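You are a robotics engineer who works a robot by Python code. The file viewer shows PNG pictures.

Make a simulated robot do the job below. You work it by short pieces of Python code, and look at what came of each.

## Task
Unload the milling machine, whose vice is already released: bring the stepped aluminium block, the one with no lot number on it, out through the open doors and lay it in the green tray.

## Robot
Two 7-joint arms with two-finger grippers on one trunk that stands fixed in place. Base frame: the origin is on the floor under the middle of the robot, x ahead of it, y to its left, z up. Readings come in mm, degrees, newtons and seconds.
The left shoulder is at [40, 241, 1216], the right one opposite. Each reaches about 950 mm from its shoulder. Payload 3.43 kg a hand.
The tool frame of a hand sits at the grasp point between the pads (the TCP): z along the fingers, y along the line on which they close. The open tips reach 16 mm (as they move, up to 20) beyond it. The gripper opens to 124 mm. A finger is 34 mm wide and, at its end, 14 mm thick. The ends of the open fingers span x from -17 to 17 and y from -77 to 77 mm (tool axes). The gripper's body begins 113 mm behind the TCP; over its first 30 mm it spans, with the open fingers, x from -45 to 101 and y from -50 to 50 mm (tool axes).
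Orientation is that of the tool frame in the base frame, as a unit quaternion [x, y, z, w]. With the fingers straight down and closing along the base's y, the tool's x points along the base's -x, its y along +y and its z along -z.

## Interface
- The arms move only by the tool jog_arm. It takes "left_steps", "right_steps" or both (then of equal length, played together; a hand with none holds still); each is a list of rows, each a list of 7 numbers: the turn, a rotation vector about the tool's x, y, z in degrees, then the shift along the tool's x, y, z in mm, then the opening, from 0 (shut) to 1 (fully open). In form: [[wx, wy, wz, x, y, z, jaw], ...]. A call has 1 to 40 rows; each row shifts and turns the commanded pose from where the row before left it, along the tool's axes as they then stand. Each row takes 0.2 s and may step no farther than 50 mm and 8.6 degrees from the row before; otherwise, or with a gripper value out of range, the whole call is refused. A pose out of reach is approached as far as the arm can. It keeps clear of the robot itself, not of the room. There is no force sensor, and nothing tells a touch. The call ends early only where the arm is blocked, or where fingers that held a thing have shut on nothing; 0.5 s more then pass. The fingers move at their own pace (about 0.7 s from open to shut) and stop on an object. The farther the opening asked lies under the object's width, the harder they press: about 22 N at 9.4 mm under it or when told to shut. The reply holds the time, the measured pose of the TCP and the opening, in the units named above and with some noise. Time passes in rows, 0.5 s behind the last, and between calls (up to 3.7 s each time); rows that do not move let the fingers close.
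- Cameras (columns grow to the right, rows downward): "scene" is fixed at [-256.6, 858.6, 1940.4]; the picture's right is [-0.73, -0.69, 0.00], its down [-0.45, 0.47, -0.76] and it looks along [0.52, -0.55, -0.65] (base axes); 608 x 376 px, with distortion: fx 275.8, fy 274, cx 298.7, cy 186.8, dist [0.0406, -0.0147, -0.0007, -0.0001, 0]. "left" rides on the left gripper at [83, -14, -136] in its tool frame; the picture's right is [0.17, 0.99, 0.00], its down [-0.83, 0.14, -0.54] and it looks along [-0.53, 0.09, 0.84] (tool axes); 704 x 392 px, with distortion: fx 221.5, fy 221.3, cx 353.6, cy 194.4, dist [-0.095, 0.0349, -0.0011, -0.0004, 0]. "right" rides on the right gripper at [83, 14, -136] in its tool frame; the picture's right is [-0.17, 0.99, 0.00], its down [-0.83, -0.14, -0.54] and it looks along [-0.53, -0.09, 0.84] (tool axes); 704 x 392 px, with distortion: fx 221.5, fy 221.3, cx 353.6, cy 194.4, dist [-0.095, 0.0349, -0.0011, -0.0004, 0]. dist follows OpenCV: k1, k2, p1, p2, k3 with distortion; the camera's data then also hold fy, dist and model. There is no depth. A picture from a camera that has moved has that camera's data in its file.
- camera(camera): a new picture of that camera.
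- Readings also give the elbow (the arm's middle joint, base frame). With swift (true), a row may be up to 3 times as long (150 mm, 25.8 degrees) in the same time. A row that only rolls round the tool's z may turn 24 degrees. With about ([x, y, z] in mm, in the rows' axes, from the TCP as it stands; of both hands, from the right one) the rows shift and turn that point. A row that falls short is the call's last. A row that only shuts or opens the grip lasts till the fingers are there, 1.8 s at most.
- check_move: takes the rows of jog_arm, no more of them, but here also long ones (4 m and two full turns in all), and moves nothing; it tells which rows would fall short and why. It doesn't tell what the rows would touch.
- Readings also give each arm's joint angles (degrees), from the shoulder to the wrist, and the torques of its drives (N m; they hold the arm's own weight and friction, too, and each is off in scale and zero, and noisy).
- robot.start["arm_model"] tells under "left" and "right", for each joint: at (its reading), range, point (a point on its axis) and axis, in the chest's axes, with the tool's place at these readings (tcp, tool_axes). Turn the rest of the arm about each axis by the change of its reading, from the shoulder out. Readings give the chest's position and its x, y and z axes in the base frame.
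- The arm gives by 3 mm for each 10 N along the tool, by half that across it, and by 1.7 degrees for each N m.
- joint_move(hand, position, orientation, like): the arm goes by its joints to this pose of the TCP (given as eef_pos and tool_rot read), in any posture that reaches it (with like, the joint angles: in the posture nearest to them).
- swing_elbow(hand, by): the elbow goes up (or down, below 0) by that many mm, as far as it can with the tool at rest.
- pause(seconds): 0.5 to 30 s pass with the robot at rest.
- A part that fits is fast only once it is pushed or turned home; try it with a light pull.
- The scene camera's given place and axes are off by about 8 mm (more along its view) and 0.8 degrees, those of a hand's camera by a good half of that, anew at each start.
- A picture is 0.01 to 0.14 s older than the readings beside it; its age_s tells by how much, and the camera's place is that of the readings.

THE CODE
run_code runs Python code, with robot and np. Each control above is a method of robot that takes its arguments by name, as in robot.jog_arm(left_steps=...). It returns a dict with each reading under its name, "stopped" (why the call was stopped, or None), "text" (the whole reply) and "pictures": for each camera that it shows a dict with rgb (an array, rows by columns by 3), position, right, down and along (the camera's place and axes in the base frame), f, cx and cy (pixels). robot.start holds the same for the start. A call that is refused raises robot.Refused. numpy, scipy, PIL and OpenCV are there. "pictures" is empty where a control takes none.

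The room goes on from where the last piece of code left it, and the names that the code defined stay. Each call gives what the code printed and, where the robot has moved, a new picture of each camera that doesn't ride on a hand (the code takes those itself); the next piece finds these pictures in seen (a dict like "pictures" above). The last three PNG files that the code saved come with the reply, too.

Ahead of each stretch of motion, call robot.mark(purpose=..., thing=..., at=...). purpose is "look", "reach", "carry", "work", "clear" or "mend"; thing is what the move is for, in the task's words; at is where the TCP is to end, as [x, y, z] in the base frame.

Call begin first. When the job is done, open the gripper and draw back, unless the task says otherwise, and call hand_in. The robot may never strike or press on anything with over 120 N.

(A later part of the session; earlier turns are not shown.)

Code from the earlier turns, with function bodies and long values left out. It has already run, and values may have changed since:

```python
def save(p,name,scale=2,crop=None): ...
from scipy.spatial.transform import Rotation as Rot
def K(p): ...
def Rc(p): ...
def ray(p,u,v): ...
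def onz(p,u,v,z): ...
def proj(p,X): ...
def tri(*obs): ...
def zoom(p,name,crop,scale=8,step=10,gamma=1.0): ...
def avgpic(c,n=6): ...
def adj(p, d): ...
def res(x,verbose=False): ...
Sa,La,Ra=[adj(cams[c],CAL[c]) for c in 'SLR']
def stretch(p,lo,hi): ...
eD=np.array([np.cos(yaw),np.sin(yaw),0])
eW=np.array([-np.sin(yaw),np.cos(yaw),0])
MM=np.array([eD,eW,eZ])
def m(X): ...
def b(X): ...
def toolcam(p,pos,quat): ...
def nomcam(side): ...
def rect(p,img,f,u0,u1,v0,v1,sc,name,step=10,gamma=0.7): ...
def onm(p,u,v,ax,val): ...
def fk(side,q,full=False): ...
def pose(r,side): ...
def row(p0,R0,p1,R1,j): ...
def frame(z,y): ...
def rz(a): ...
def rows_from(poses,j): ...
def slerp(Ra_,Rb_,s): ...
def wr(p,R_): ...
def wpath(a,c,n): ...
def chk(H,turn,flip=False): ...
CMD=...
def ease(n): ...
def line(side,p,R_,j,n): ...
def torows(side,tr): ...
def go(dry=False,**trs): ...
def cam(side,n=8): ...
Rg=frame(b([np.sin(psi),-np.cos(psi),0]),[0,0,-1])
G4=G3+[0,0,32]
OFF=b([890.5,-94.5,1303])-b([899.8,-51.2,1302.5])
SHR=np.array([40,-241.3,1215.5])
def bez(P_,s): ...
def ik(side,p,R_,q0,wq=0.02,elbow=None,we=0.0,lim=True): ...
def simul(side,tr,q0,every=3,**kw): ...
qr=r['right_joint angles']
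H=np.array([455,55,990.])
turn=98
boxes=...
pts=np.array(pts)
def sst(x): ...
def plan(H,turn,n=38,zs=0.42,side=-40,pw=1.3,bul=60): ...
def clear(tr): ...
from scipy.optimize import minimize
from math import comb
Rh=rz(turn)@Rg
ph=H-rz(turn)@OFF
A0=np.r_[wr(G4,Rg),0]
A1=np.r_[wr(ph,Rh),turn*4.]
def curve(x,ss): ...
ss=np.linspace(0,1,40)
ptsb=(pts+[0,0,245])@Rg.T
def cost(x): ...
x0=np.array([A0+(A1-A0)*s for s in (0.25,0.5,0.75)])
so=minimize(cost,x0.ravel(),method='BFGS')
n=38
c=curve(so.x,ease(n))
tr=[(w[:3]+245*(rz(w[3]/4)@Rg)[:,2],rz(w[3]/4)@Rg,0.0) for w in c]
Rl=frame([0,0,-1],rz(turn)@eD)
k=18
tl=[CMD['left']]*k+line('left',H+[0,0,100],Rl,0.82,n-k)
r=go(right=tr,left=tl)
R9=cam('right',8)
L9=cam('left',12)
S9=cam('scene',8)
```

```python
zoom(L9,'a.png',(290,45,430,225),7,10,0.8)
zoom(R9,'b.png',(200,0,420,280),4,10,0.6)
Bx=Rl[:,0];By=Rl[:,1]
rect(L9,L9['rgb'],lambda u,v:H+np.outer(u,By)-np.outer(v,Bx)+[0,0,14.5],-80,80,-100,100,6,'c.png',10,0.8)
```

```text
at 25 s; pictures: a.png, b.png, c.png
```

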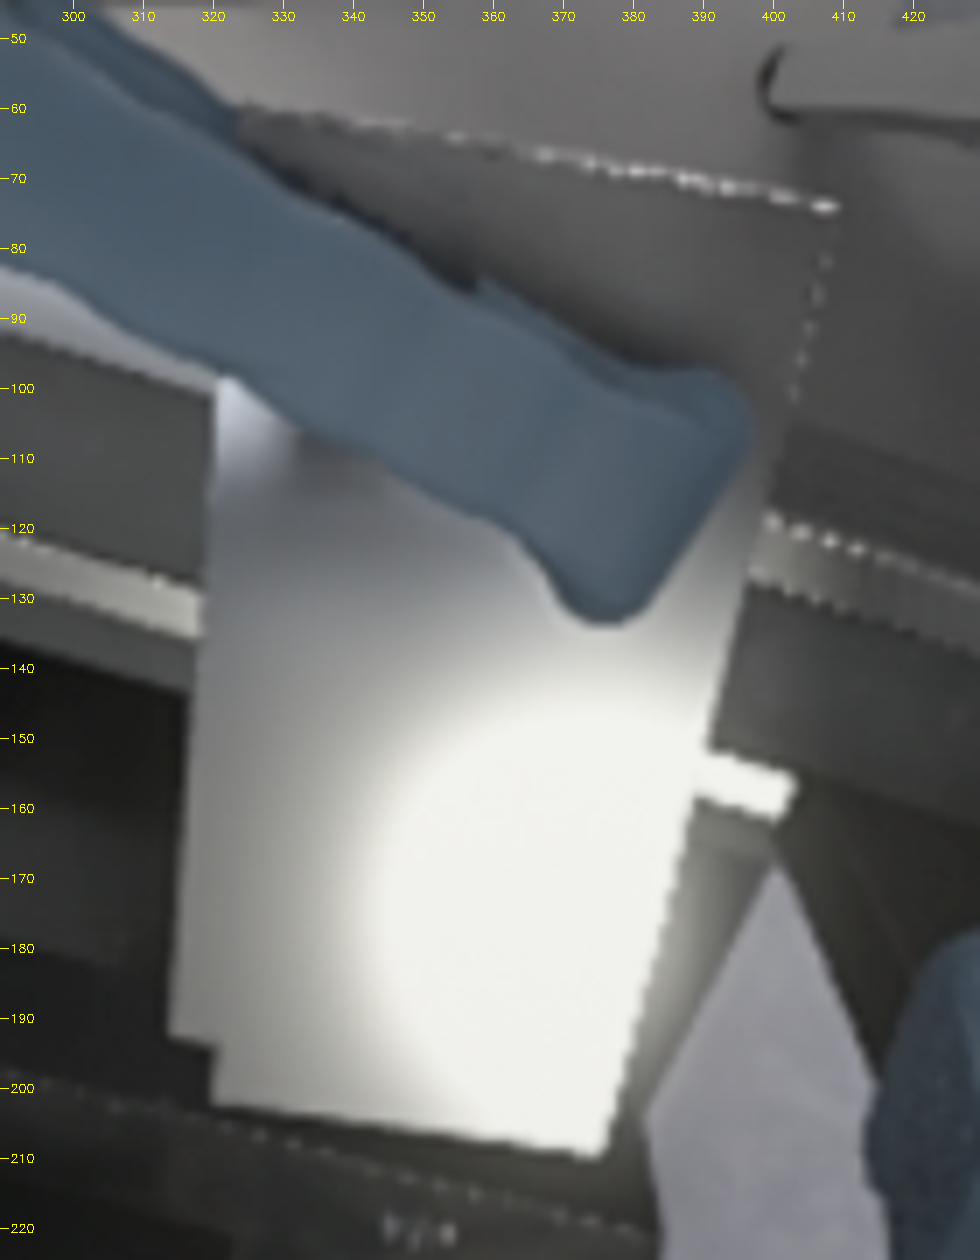

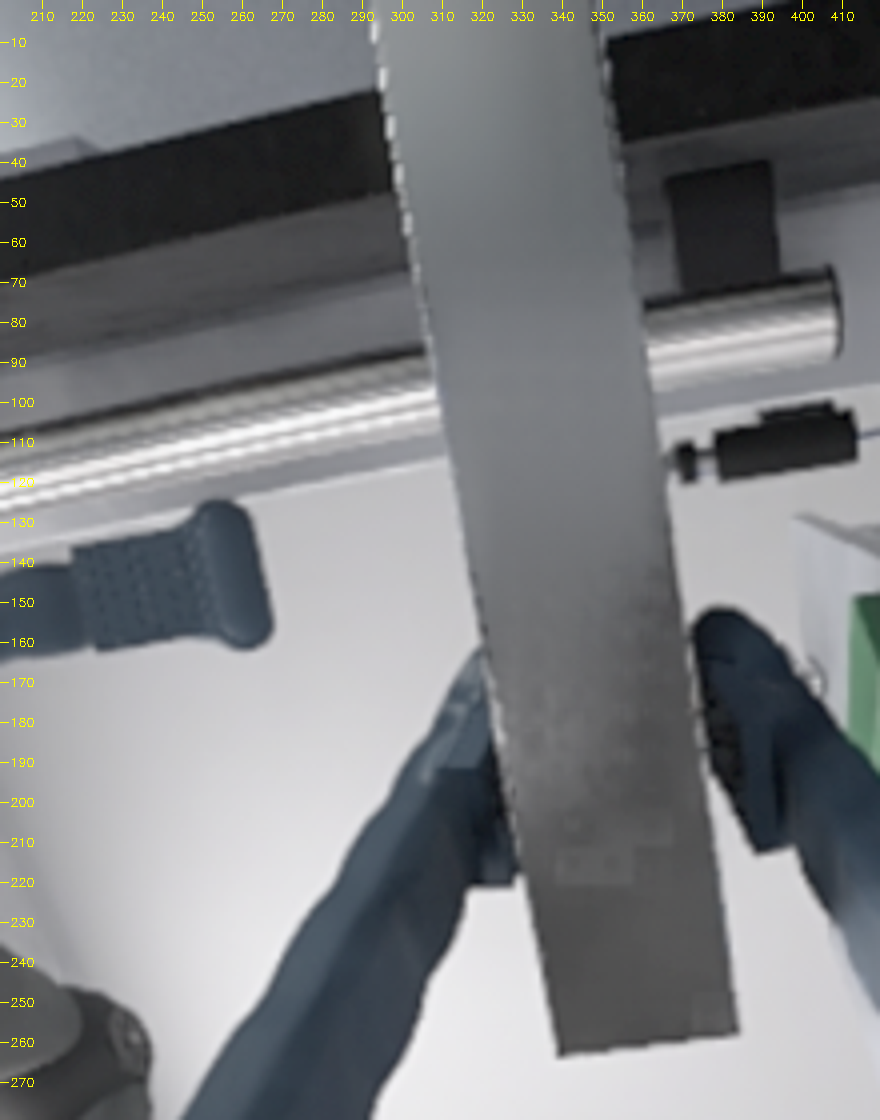

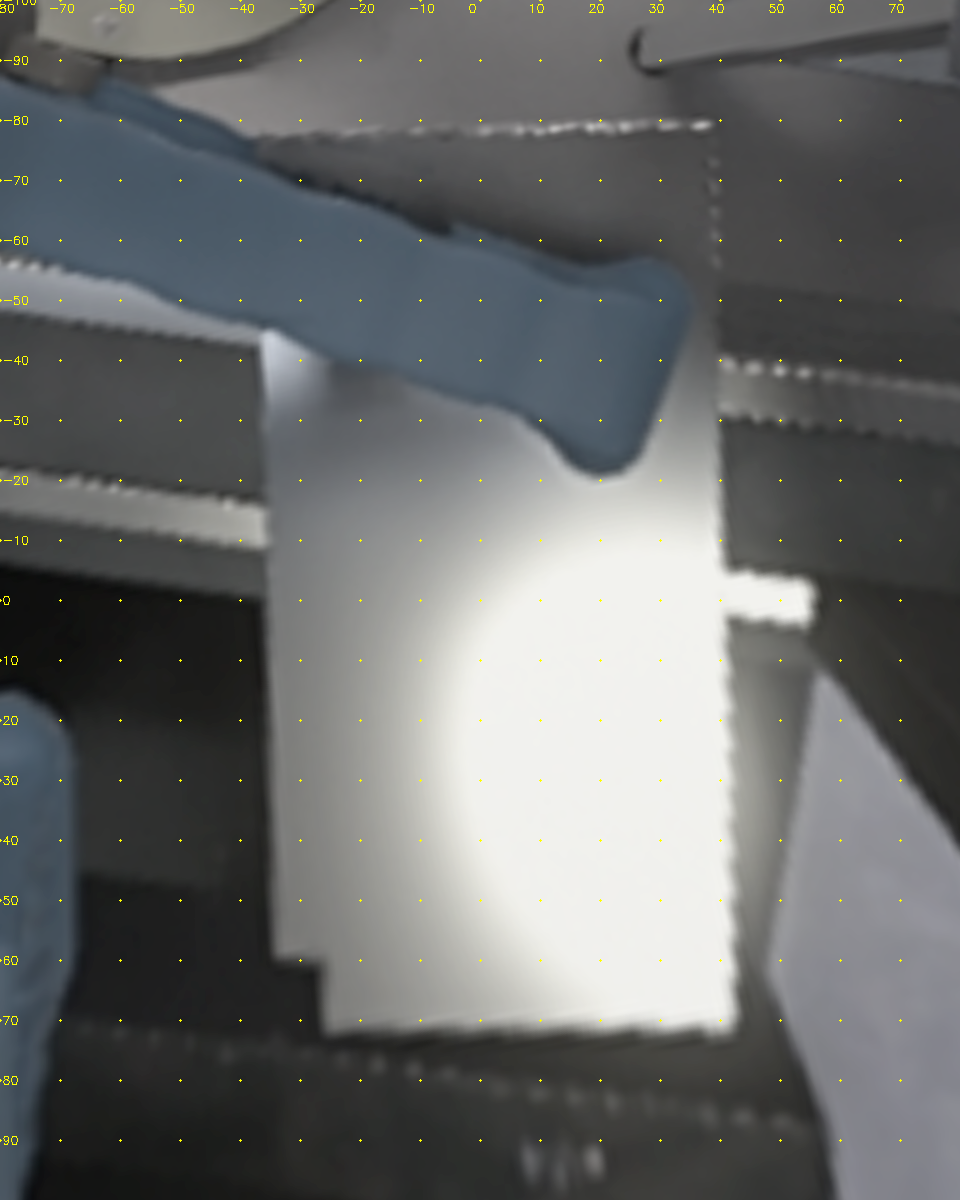

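```python
def onplane(p,u,v,n_,c):
    o,d=ray(p,u,v); X=o+d*(c-n_@(o-H))/(n_@d); return np.array([By@(X-H),-Bx@(X-H),X[2]]).round(1)
pl,RL=pose(r,'left'); print('left tcp',By@(pl-H),-Bx@(pl-H),pl[2])
print('far tip',onplane(R9,265.5,142,By,56),'near tip',onplane(R9,154,143,By,-58))
for uv in [(339,263.5),(384,258),(293,5),(349.5,5),(310,100),(363,100)]: print(uv,onplane(R9,*uv,By,-36.5))
for uv in [(661,141),(637,137),(459,75)]:
    print(uv,onz(L9,*uv,835).round(),onz(L9,*uv,800).round())
print('tab',tri((L9,460.5,75),(R9,496,175.5),(La,380.5,133.7),(Sa,284.3,239.5)))
zoom(L9,'a.png',(430,0,704,170),5,10,0.7)
zoom(R9,'b.png',(385,110,535,260),8,10,0.7)
```

```text
left tcp -1.4238962260632693 1.4396247904932586 1087.6
far tip [  56.     1.9 1072.4] near tip [ -58.     1.3 1072.7]
(339, 263.5) [ -36.5  -78.4 1004.7]
(384, 258) [-36.5 -78.2 979. ]
(293, 5) [ -36.5   53.3 1003.6]
(349.5, 5) [-36.5  48.1 977.9]
(310, 100) [ -36.5   10.2 1003.7]
(363, 100) [-36.5   5.8 978.2]
(661, 141) [652. 605. 835.] [677. 653. 800.]
(637, 137) [631. 564. 835.] [654. 608. 800.]
(459, 75) [440. 237. 835.] [446. 251. 800.]
tab (array([446.3, 250.8, 797.6]), [3.4, 2.5, 1.6, 2.3])
at 25 s; pictures: a.png, b.png
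```

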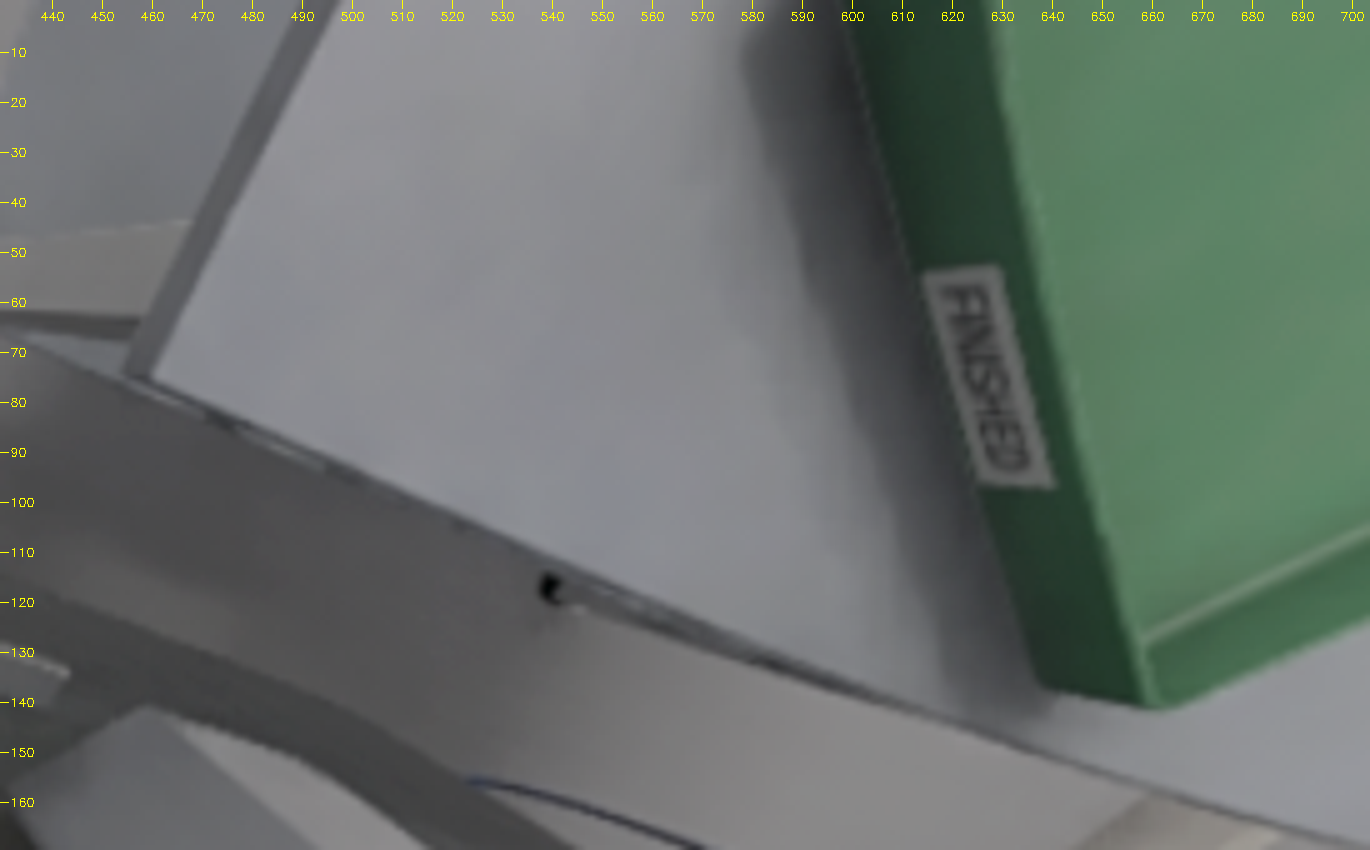

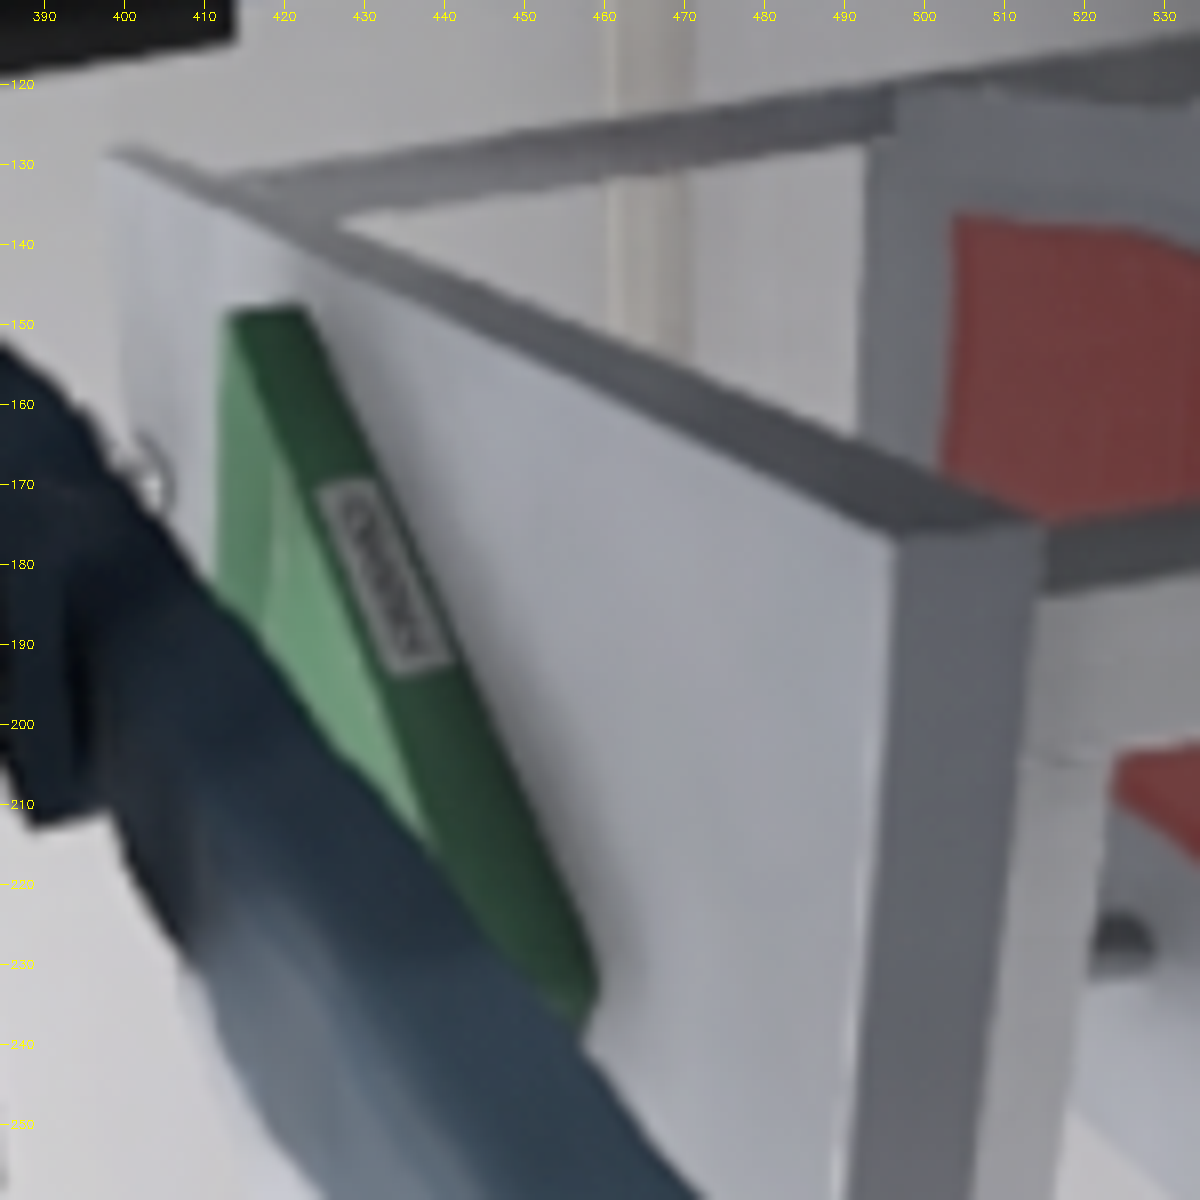

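```python
Rl2=rz(1.2)@Rl
HL=H+3.0*By+3.3*Bx; HL[2]=1000.3
robot.mark(purpose='reach',thing='stepped aluminium block',at=[float(x) for x in HL])
r=go(left=line('left',HL,Rl2,0.76,9)+[(HL,Rl2,0.0)])
R10=cam('right',8);L10=cam('left',8)
zoom(R10,'b.png',(0,0,704,392),2,50,0.7)
zoom(L10,'c.png',(0,0,704,392),2,50,0.8)
```

```text
left_steps 10 max rot 0.2 max shift 14.9
time_s: 28.0
left_eef_pos: [453.1, 58.6, 999.5]
left_tool_rot: [0.209, 0.978, -0.002, -0.002]
left_finger_gap: 76.3
left_joint angles: [104.1, 26.9, -101.8, 110.0, -109.1, 96.8, -152.4]
left_joint torques: [22.08, 2.07, 8.33, -1.62, -0.27, 0.62, 0.04]
left_elbow: [371.8, 379.7, 1292.0]
right_eef_pos: [419.2, 83.1, 989.6]
right_tool_rot: [0.654, -0.271, 0.269, -0.653]
right_finger_gap: 25.6
right_joint angles: [26.0, 32.6, -73.0, 132.5, 132.0, 47.6, 143.5]
right_joint torques: [12.18, 0.47, 8.59, 10.07, -2.31, -0.89, -0.36]
right_elbow: [191.9, -411.8, 924.5]
left joints allow a turn about the tool's z of: [20.0, -350.0]
chest position: [0.0, -1.2, 1215.3]
chest axes: [[1.0, 0.0, -0.0002], [0.0, 1.0, 0.0], [0.0002, 0.0, 1.0]]
left machine [347.6 296.5 999.5] err [ 0.1 -0.5 -0.8] [0.27 0.18 0.24]
at 28 s; pictures: scene, b.png, c.png
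```

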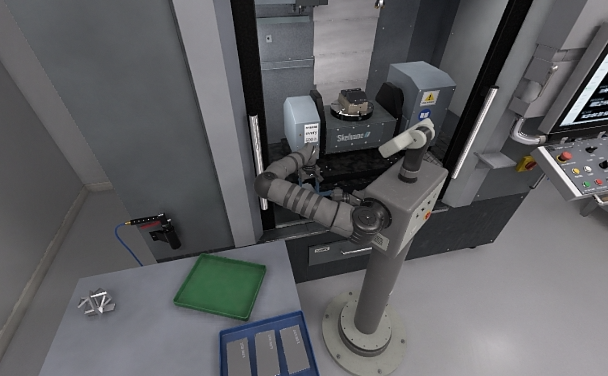

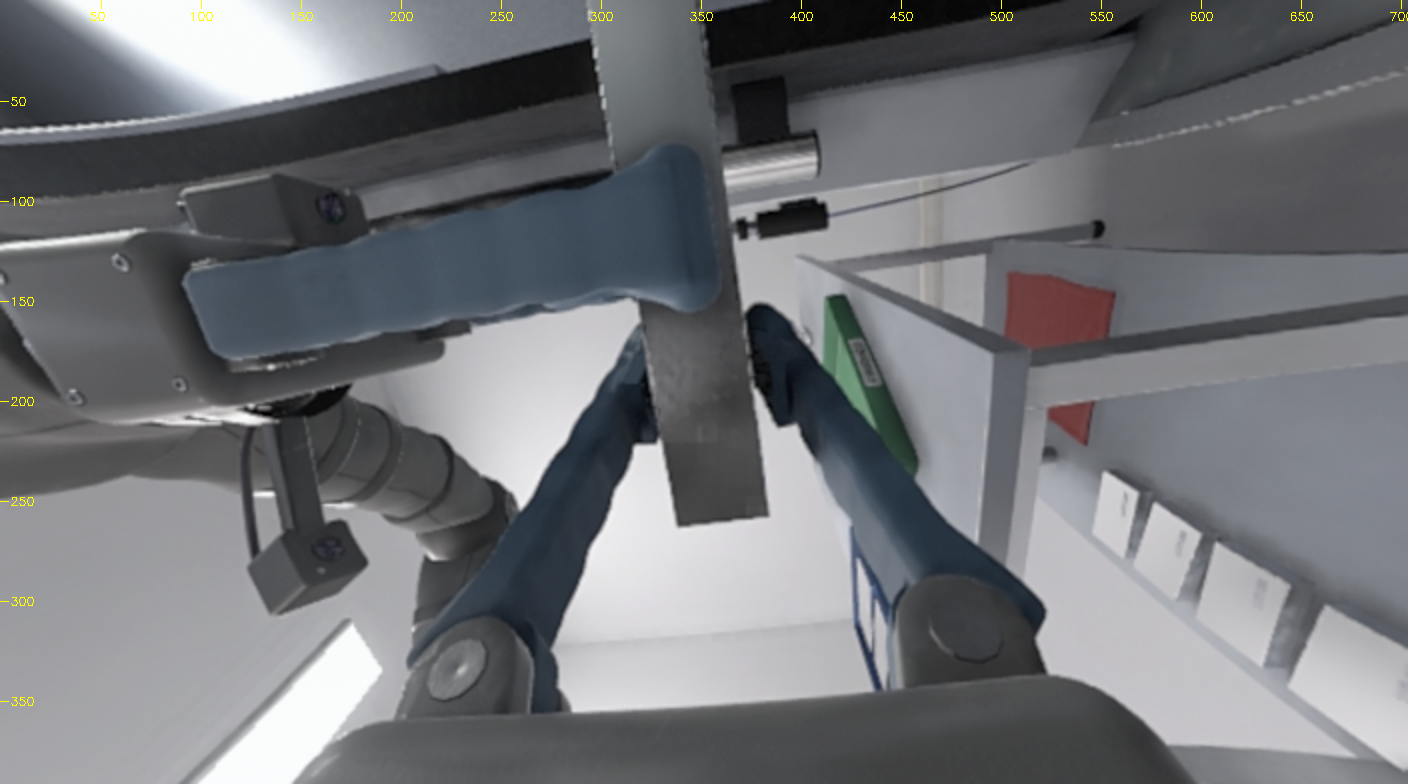

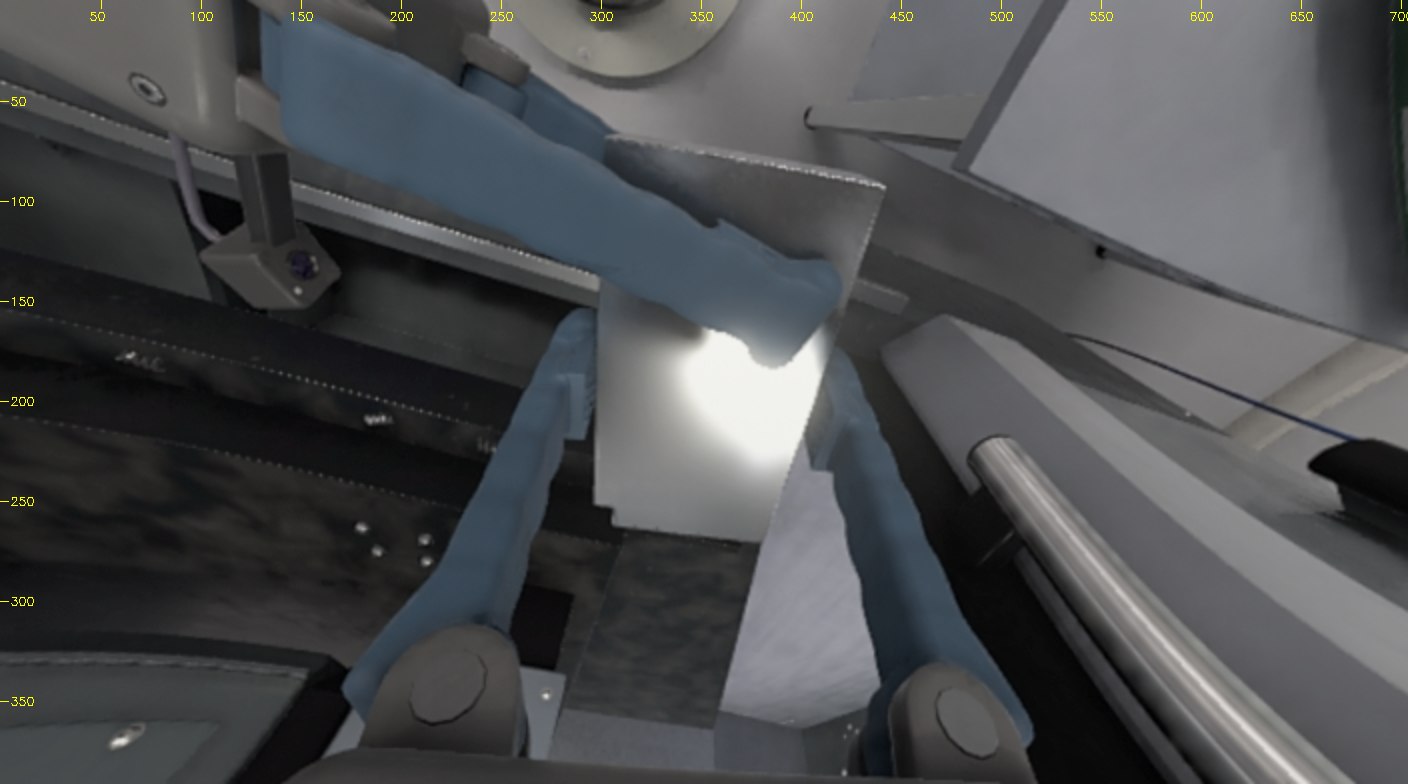

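```python
pr,Rr_,_=CMD['right']
Rr2=rz(4)@Rr_; pr2=pr+90*np.array([np.cos(np.radians(232)),np.sin(np.radians(232)),0])
robot.mark(purpose='clear',thing='stepped aluminium block',at=[float(x) for x in pr2])
r=go(right=[(pr,Rr_,0.36)])
R11=cam('right',8);L11=cam('left',8)
zoom(R11,'b.png',(200,0,420,280),4,10,0.6)
zoom(L11,'c.png',(250,40,470,290),4,10,0.8)
```

```text
right_steps 1 max rot 0.0 max shift 0.0
time_s: 29.2
left_eef_pos: [453.0, 59.7, 997.3]
left_tool_rot: [0.209, 0.978, -0.002, -0.002]
left_finger_gap: 76.3
left_joint angles: [103.9, 27.0, -102.0, 110.1, -109.3, 96.6, -152.4]
left_joint torques: [25.91, -0.06, 11.65, -1.93, 0.09, 0.01, 0.03]
left_elbow: [373.2, 379.5, 1291.1]
right_eef_pos: [419.4, 83.0, 990.9]
right_tool_rot: [0.654, -0.271, 0.27, -0.653]
right_finger_gap: 45.2
right_joint angles: [26.0, 32.9, -72.9, 132.6, 132.0, 47.5, 143.6]
right_joint torques: [8.93, 1.07, 5.09, 6.81, -0.78, -0.61, 0.04]
right_elbow: [189.5, -415.9, 930.0]
right joints allow a turn about the tool's z of: [70.0, -350.0]
chest position: [0.0, -1.2, 1215.3]
chest axes: [[1.0, 0.0, -0.0002], [0.0, 1.0, 0.0], [0.0002, 0.0, 1.0]]
right machine [306.1 298.5 990.9] err [-0.9  0.8  1.4] [-0.11 -0.12  0.04]
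at 29 s; pictures: scene, b.png, c.png
```

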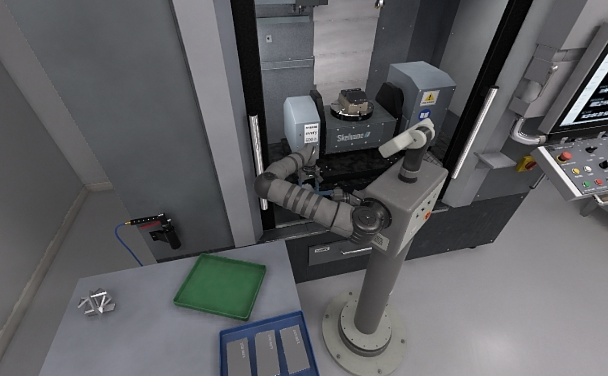

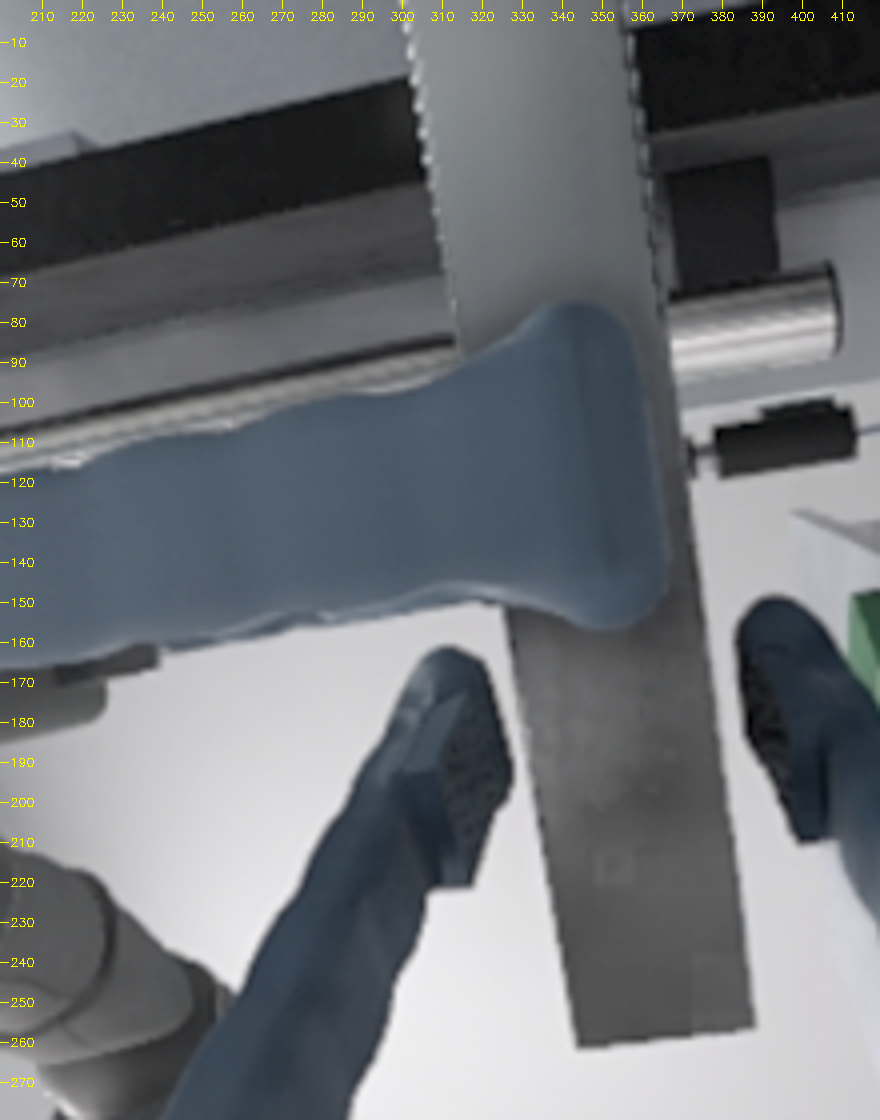

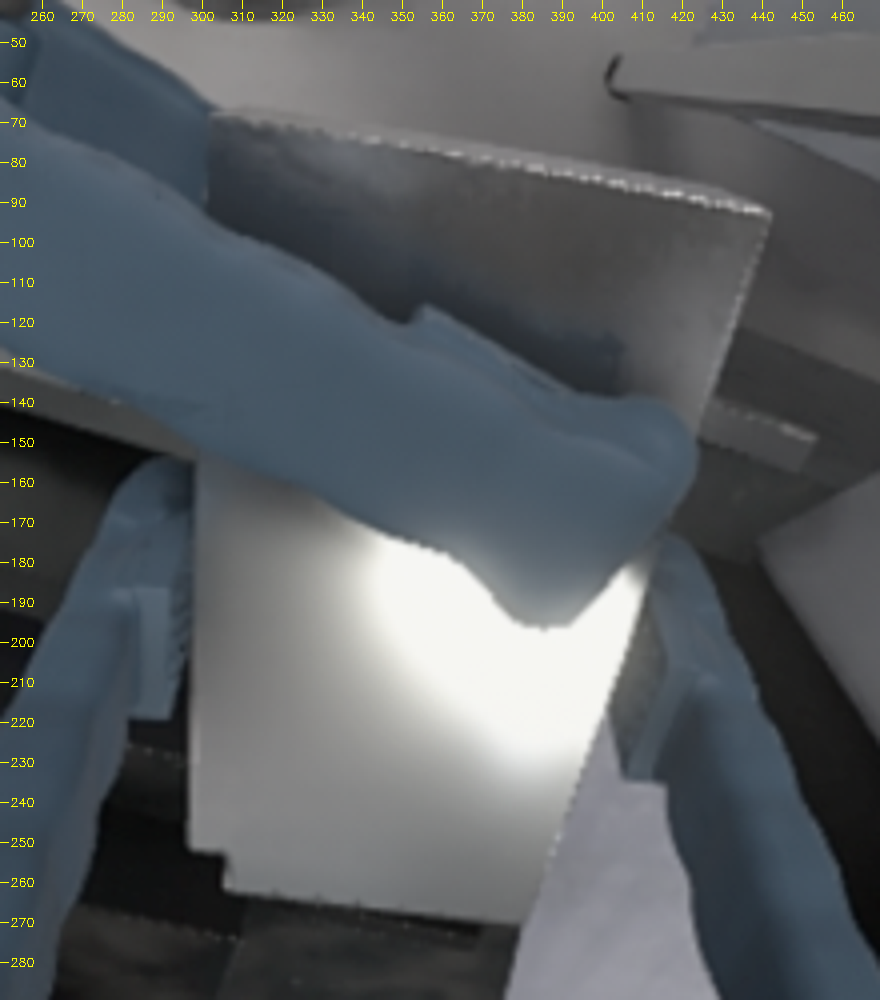

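```python
for uv in [(343.5,261.5),(388.5,256),(300.5,5),(356,5),(366,80)]: print(uv,onplane(R11,*uv,By,-34.7))
Rl3=frame([0,0,-1],[np.cos(np.radians(121.3)),np.sin(np.radians(121.3)),0])
TH=np.array([449,622,865.])
n=22
tl=[(bez([HL,[440,230,1005],[440,590,985],TH],s),slerp(Rl2,Rl3,s),0.0) for s in ease(n)]
r=go(right=line('right',pr2,Rr2,0.6,7))
if r is not None and not r['stopped']:
    robot.mark(purpose='carry',thing='stepped aluminium block',at=[449.,622.,826.])
    r=go(left=tl)
    L12=cam('left',12);S12=cam('scene',8);R12=cam('right',12)
    zoom(L12,'a.png',(0,0,704,392),2,50,0.8)
    zoom(R12,'b.png',(330,110,530,280),6,10,0.7)
    zoom(S12,'c.png',(150,200,330,346),7)
```

```text
(343.5, 261.5) [ -34.7  -78.  1001.7]
(388.5, 256) [-34.7 -77.9 975.8]
(300.5, 5) [-34.7  53.2 999.9]
(356, 5) [-34.7  48.3 974.5]
(366, 80) [-34.7  15.  974.9]
right_steps 7 max rot 0.9 max shift 19.2
time_s: 31.1
left_eef_pos: [453.1, 59.6, 997.5]
left_tool_rot: [0.209, 0.978, -0.002, -0.002]
left_finger_gap: 76.3
left_joint angles: [103.9, 27.0, -102.0, 110.1, -109.3, 96.6, -152.4]
left_joint torques: [25.85, 0.31, 11.84, -1.96, 0.07, -0.05, -0.03]
left_elbow: [373.2, 379.5, 1291.1]
right_eef_pos: [364.2, 12.3, 989.4]
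right_tool_rot: [0.663, -0.25, 0.247, -0.661]
right_finger_gap: 72.9
right_joint angles: [17.1, 48.6, -69.6, 142.5, 127.2, 37.5, 153.3]
right_joint torques: [5.95, 4.82, 4.5, 7.63, -0.74, -0.6, 0.09]
right_elbow: [125.3, -495.9, 966.2]
right joints allow a turn about the tool's z of: [50.0, -350.0]
chest position: [0.0, -1.2, 1215.3]
chest axes: [[1.0, 0.0, -0.0002], [0.0, 1.0, 0.0], [0.0002, 0.0, 1.0]]
right machine [298.4 209.1 989.4] err [-0.9  1.1 -0.1] [-0.24  0.06  0.17]
left_steps 22 max rot 3.8 max shift 48.4
left hand would fall short: row 15 (row 15: joint 3, 7 at its end (1 is at the shoulder); short by 34.0 mm and 3.0 degrees; another posture of the arm reaches the last pose)
at 31 s; pictures: scene, a.png, b.png, c.png
```

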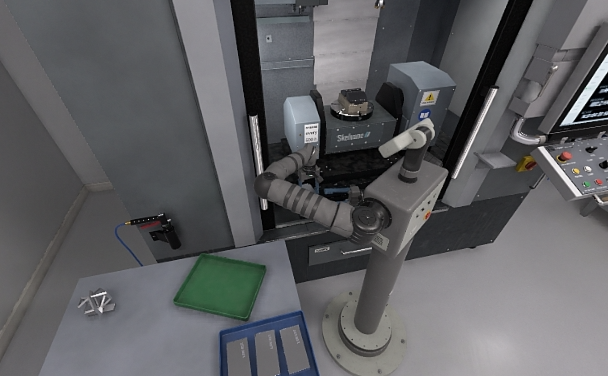

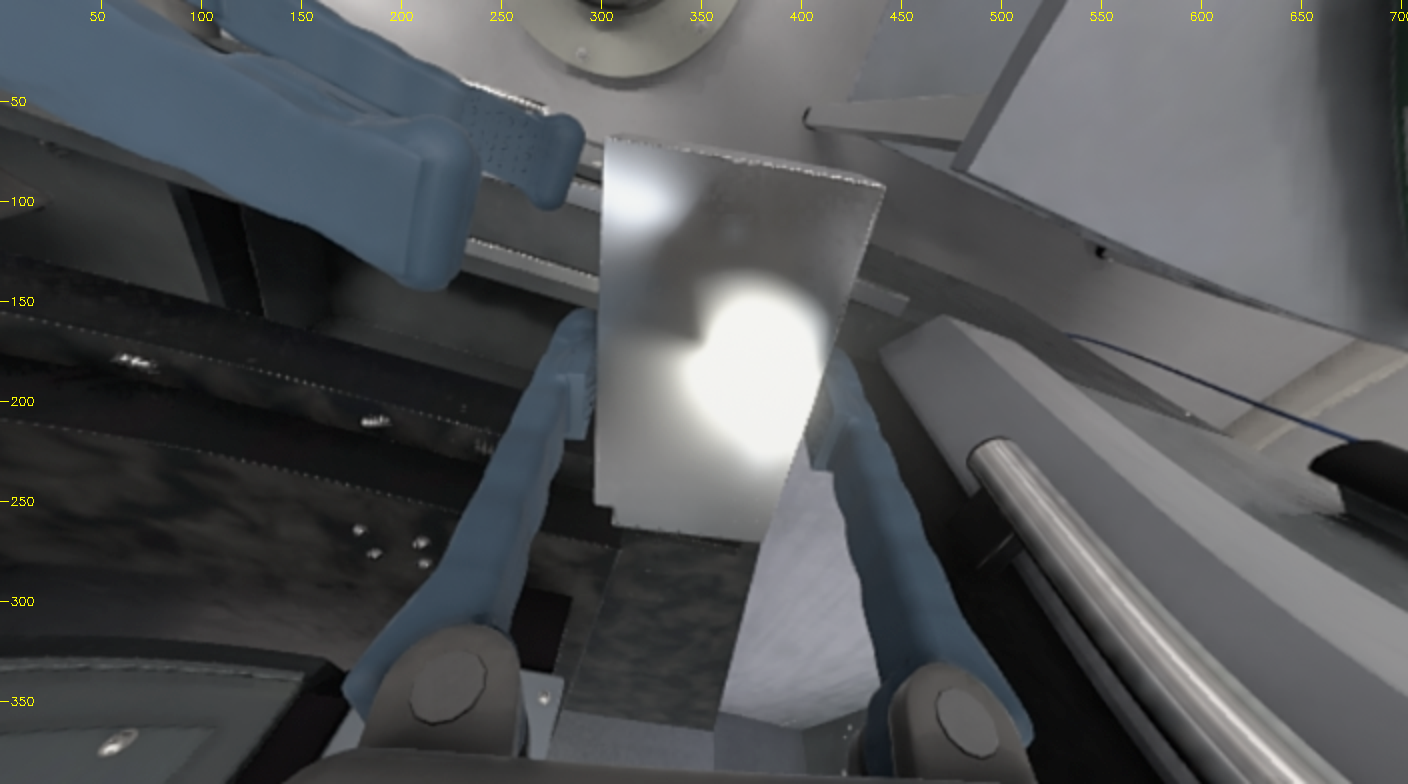

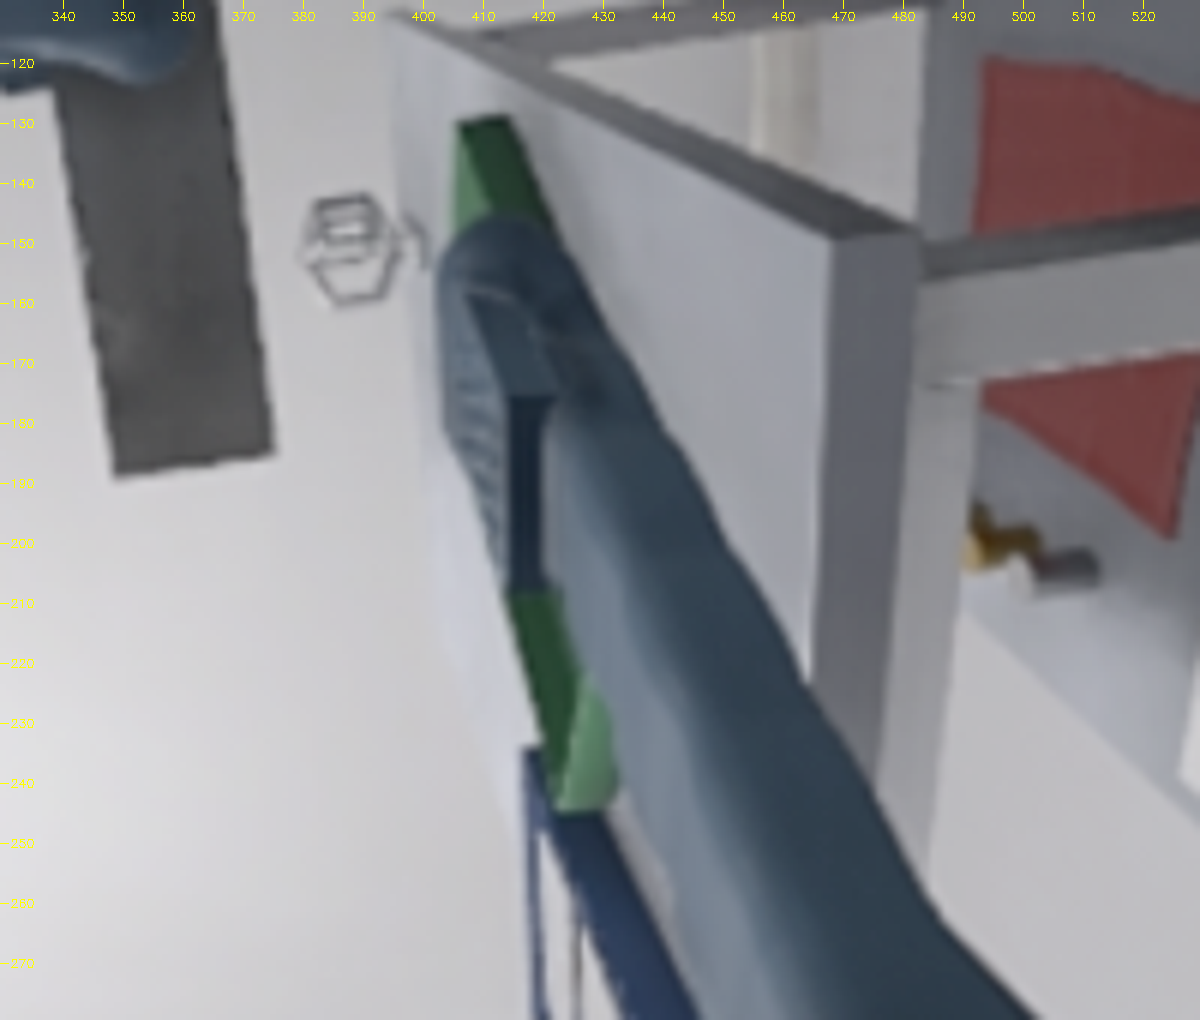

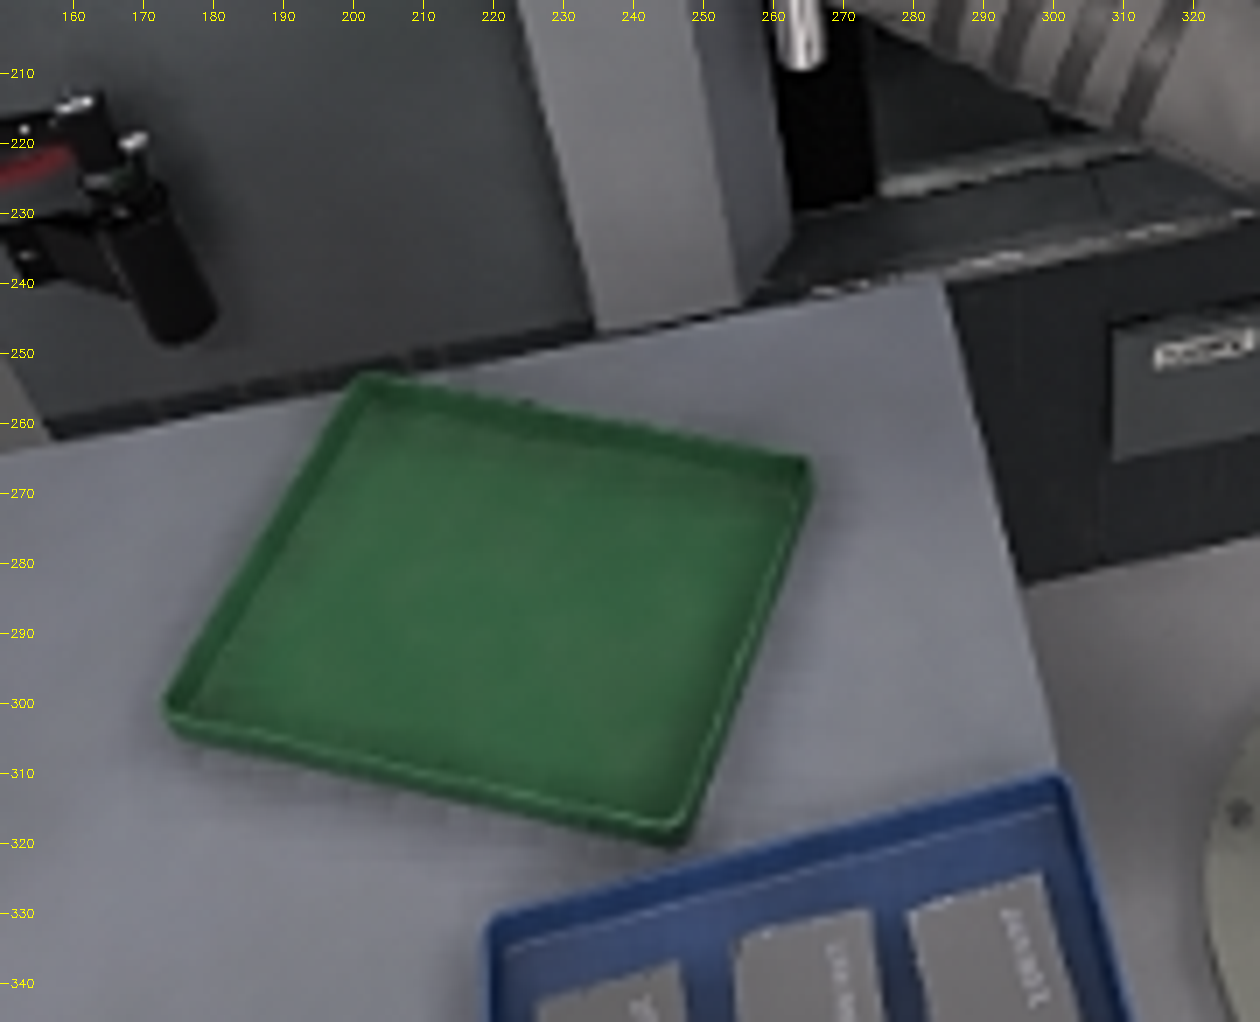

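```python
ql=[103.9, 27.0, -102.0, 110.1, -109.3, 96.6, -152.4]
def planL(dy,n=26,z1=1000,z2=950):
    R3_=rz(dy)@Rl2
    return [(bez([HL,[440,230,z1],[440,560,z2],TH],s),rz(dy*s)@Rl2,0.0) for s in ease(n)]
for dy,z1,z2 in [(55,960,910),(70,980,930),(85,980,930),(100,980,930),(145,980,930)]:
    tl=planL(dy,z1=z1,z2=z2); print(dy,z1,z2); go(dry=True,left=tl); simul('left',tl,ql,every=5)
```

```text
55 960 910
left_steps 26 max rot 3.2 max shift 39.9
every row is in reach
5 [ 104.   35. -104.  115. -111.   96. -150.] e 0.0 elb [ 349.  427. 1285.] tcpM [315. 340. 988.]
10 [ 105.   58. -110.  120. -116.   95. -154.] e 0.0 elb [ 256.  535. 1261.] tcpM [228. 464. 958.]
15 [ 105.   78. -116.  109. -119.   94. -168.] e 0.0 elb [ 146.  593. 1230.] tcpM [122. 623. 918.]
20 [ 120.   79. -140.   90. -108.   83. -172.] e 0.0 elb [ 131.  596. 1240.] tcpM [ 55. 732. 884.]
25 [ 116.   77. -140.   82. -103.   79. -171.] e 0.0 elb [ 141.  594. 1238.] tcpM [ 37. 766. 866.]
26 [ 116.   77. -140.   82. -103.   79. -171.] e 0.0 elb [ 141.  594. 1238.] tcpM [ 37. 766. 865.]
70 980 930
left_steps 26 max rot 4.0 max shift 39.8
every row is in reach
5 [ 104.   35. -103.  115. -111.   97. -149.] e 0.0 elb [ 349.  428. 1287.] tcpM [315. 340. 994.]
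10 [ 106.   58. -109.  120. -115.   97. -150.] e 0.0 elb [ 255.  535. 1266.] tcpM [228. 464. 971.]
15 [ 106.   78. -114.  109. -119.   97. -160.] e 0.0 elb [ 143.  594. 1232.] tcpM [122. 623. 933.]
20 [ 102.   82. -116.   91. -115.   90. -161.] e 0.0 elb [ 123.  599. 1219.] tcpM [ 55. 732. 890.]
25 [  98.   80. -117.   82. -110.   85. -157.] e 0.0 elb [ 132.  597. 1214.] tcpM [ 37. 766. 866.]
26 [  98.   80. -117.   82. -110.   85. -157.] e 0.0 elb [ 132.  597. 1214.] tcpM [ 37. 766. 865.]
85 980 930
left_steps 26 max rot 4.9 max shift 39.8
every row is in reach
5 [ 104.   35. -103.  115. -111.   97. -148.] e 0.0 elb [ 349.  428. 1287.] tcpM [315. 340. 994.]
10 [ 105.   58. -109.  120. -115.   98. -145.] e 0.0 elb [ 255.  536. 1264.] tcpM [228. 464. 971.]
15 [ 105.   78. -113.  109. -119.   97. -151.] e 0.0 elb [ 143.  594. 1230.] tcpM [122. 623. 933.]
20 [ 101.   82. -115.   91. -115.   90. -149.] e 0.0 elb [ 122.  599. 1218.] tcpM [ 55. 732. 890.]
25 [  97.   80. -116.   82. -111.   85. -143.] e 0.0 elb [ 132.  597. 1213.] tcpM [ 37. 766. 866.]
26 [  97.   80. -116.   82. -111.   85. -142.] e 0.0 elb [ 132.  597. 1213.] tcpM [ 37. 766. 865.]
100 980 930
left_steps 26 max rot 5.8 max shift 39.8
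every row is in reach
5 [ 104.   35. -103.  115. -111.   97. -146.] e 0.0 elb [ 349.  428. 1286.] tcpM [315. 340. 994.]
10 [ 105.   58. -108.  120. -116.   98. -140.] e 0.0 elb [ 255.  536. 1263.] tcpM [228. 464. 971.]
15 [ 104.   78. -112.  109. -120.   97. -142.] e 0.0 elb [ 143.  594. 1229.] tcpM [122. 623. 933.]
20 [ 100.   82. -114.   91. -115.   90. -136.] e 0.0 elb [ 122.  600. 1217.] tcpM [ 55. 732. 890.]
25 [  96.   80. -114.   82. -111.   85. -128.] e 0.0 elb [ 131.  597. 1212.] tcpM [ 37. 766. 866.]
26 [  96.   80. -114.   82. -111.   85. -127.] e 0.0 elb [ 132.  597. 1212.] tcpM [ 37. 766. 865.]
145 980 930
left_steps 26 max rot 8.3 max shift 39.8
every row is in reach
5 [ 104.   35. -103.  115. -111.   97. -142.] e 0.0 elb [ 349.  428. 1285.] tcpM [315. 340. 994.]
10 [ 103.   58. -106.  120. -117.   99. -126.] e 0.0 elb [ 255.  537. 1258.] tcpM [228. 464. 971.]
15 [ 101.   78. -109.  109. -120.   98. -115.] e 0.0 elb [ 143.  594. 1226.] tcpM [122. 623. 933.]
20 [  96.   82. -110.   91. -116.   91.  -97.] e 0.0 elb [ 121.  600. 1214.] tcpM [ 55. 732. 890.]
25 [  93.   80. -110.   82. -112.   86.  -83.] e 0.0 elb [ 130.  597. 1209.] tcpM [ 37. 766. 866.]
26 [  93.   80. -110.   82. -112.   86.  -83.] e 0.0 elb [ 131.  597. 1209.] tcpM [ 37. 766. 865.]
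at 31 s; pictures: scene
```

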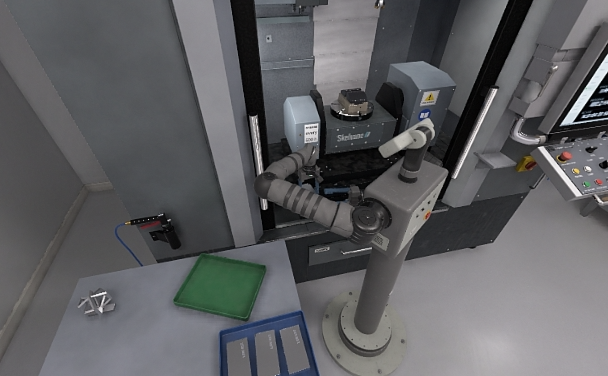

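```python
robot.mark(purpose='carry',thing='stepped aluminium block',at=[449.,622.,826.])
r=go(left=planL(70,z1=985,z2=945))
L12=cam('left',12);S12=cam('scene',8);R12=cam('right',12)
zoom(L12,'a.png',(0,0,704,392),2,50,0.8)
zoom(R12,'b.png',(330,110,530,280),6,10,0.7)
zoom(S12,'c.png',(150,200,330,346),7)
```

```text
left_steps 26 max rot 4.0 max shift 39.7
time_s: 36.7
left_eef_pos: [449.9, 622.3, 860.9]
left_tool_rot: [-0.392, 0.92, -0.001, -0.001]
left_finger_gap: 76.3
left_joint angles: [94.1, 80.0, -112.7, 81.6, -110.8, 85.1, -157.7]
left_joint torques: [16.58, -1.82, 11.54, -1.39, 0.15, -0.09, 0.04]
left_elbow: [130.6, 597.1, 1209.7]
right_eef_pos: [364.4, 12.6, 989.1]
right_tool_rot: [0.663, -0.249, 0.248, -0.661]
right_finger_gap: 72.9
right_joint angles: [17.0, 48.6, -69.6, 142.4, 127.1, 37.5, 153.3]
right_joint torques: [6.44, 5.06, 4.45, 7.5, -0.68, -0.55, 0.08]
right_elbow: [127.5, -495.5, 967.9]
left joints allow a turn about the tool's z of: [10.0, -330.0]
chest position: [0.0, -0.9, 1215.3]
chest axes: [[1.0, 0.0, -0.0002], [0.0, 1.0, -0.0003], [0.0002, 0.0003, 1.0]]
left machine [ 37.2 767.  860.9] err [ 0.6  0.7 -4.1] [ 0.06  0.15 -0.05]
at 37 s; pictures: scene, a.png, b.png, c.png
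```

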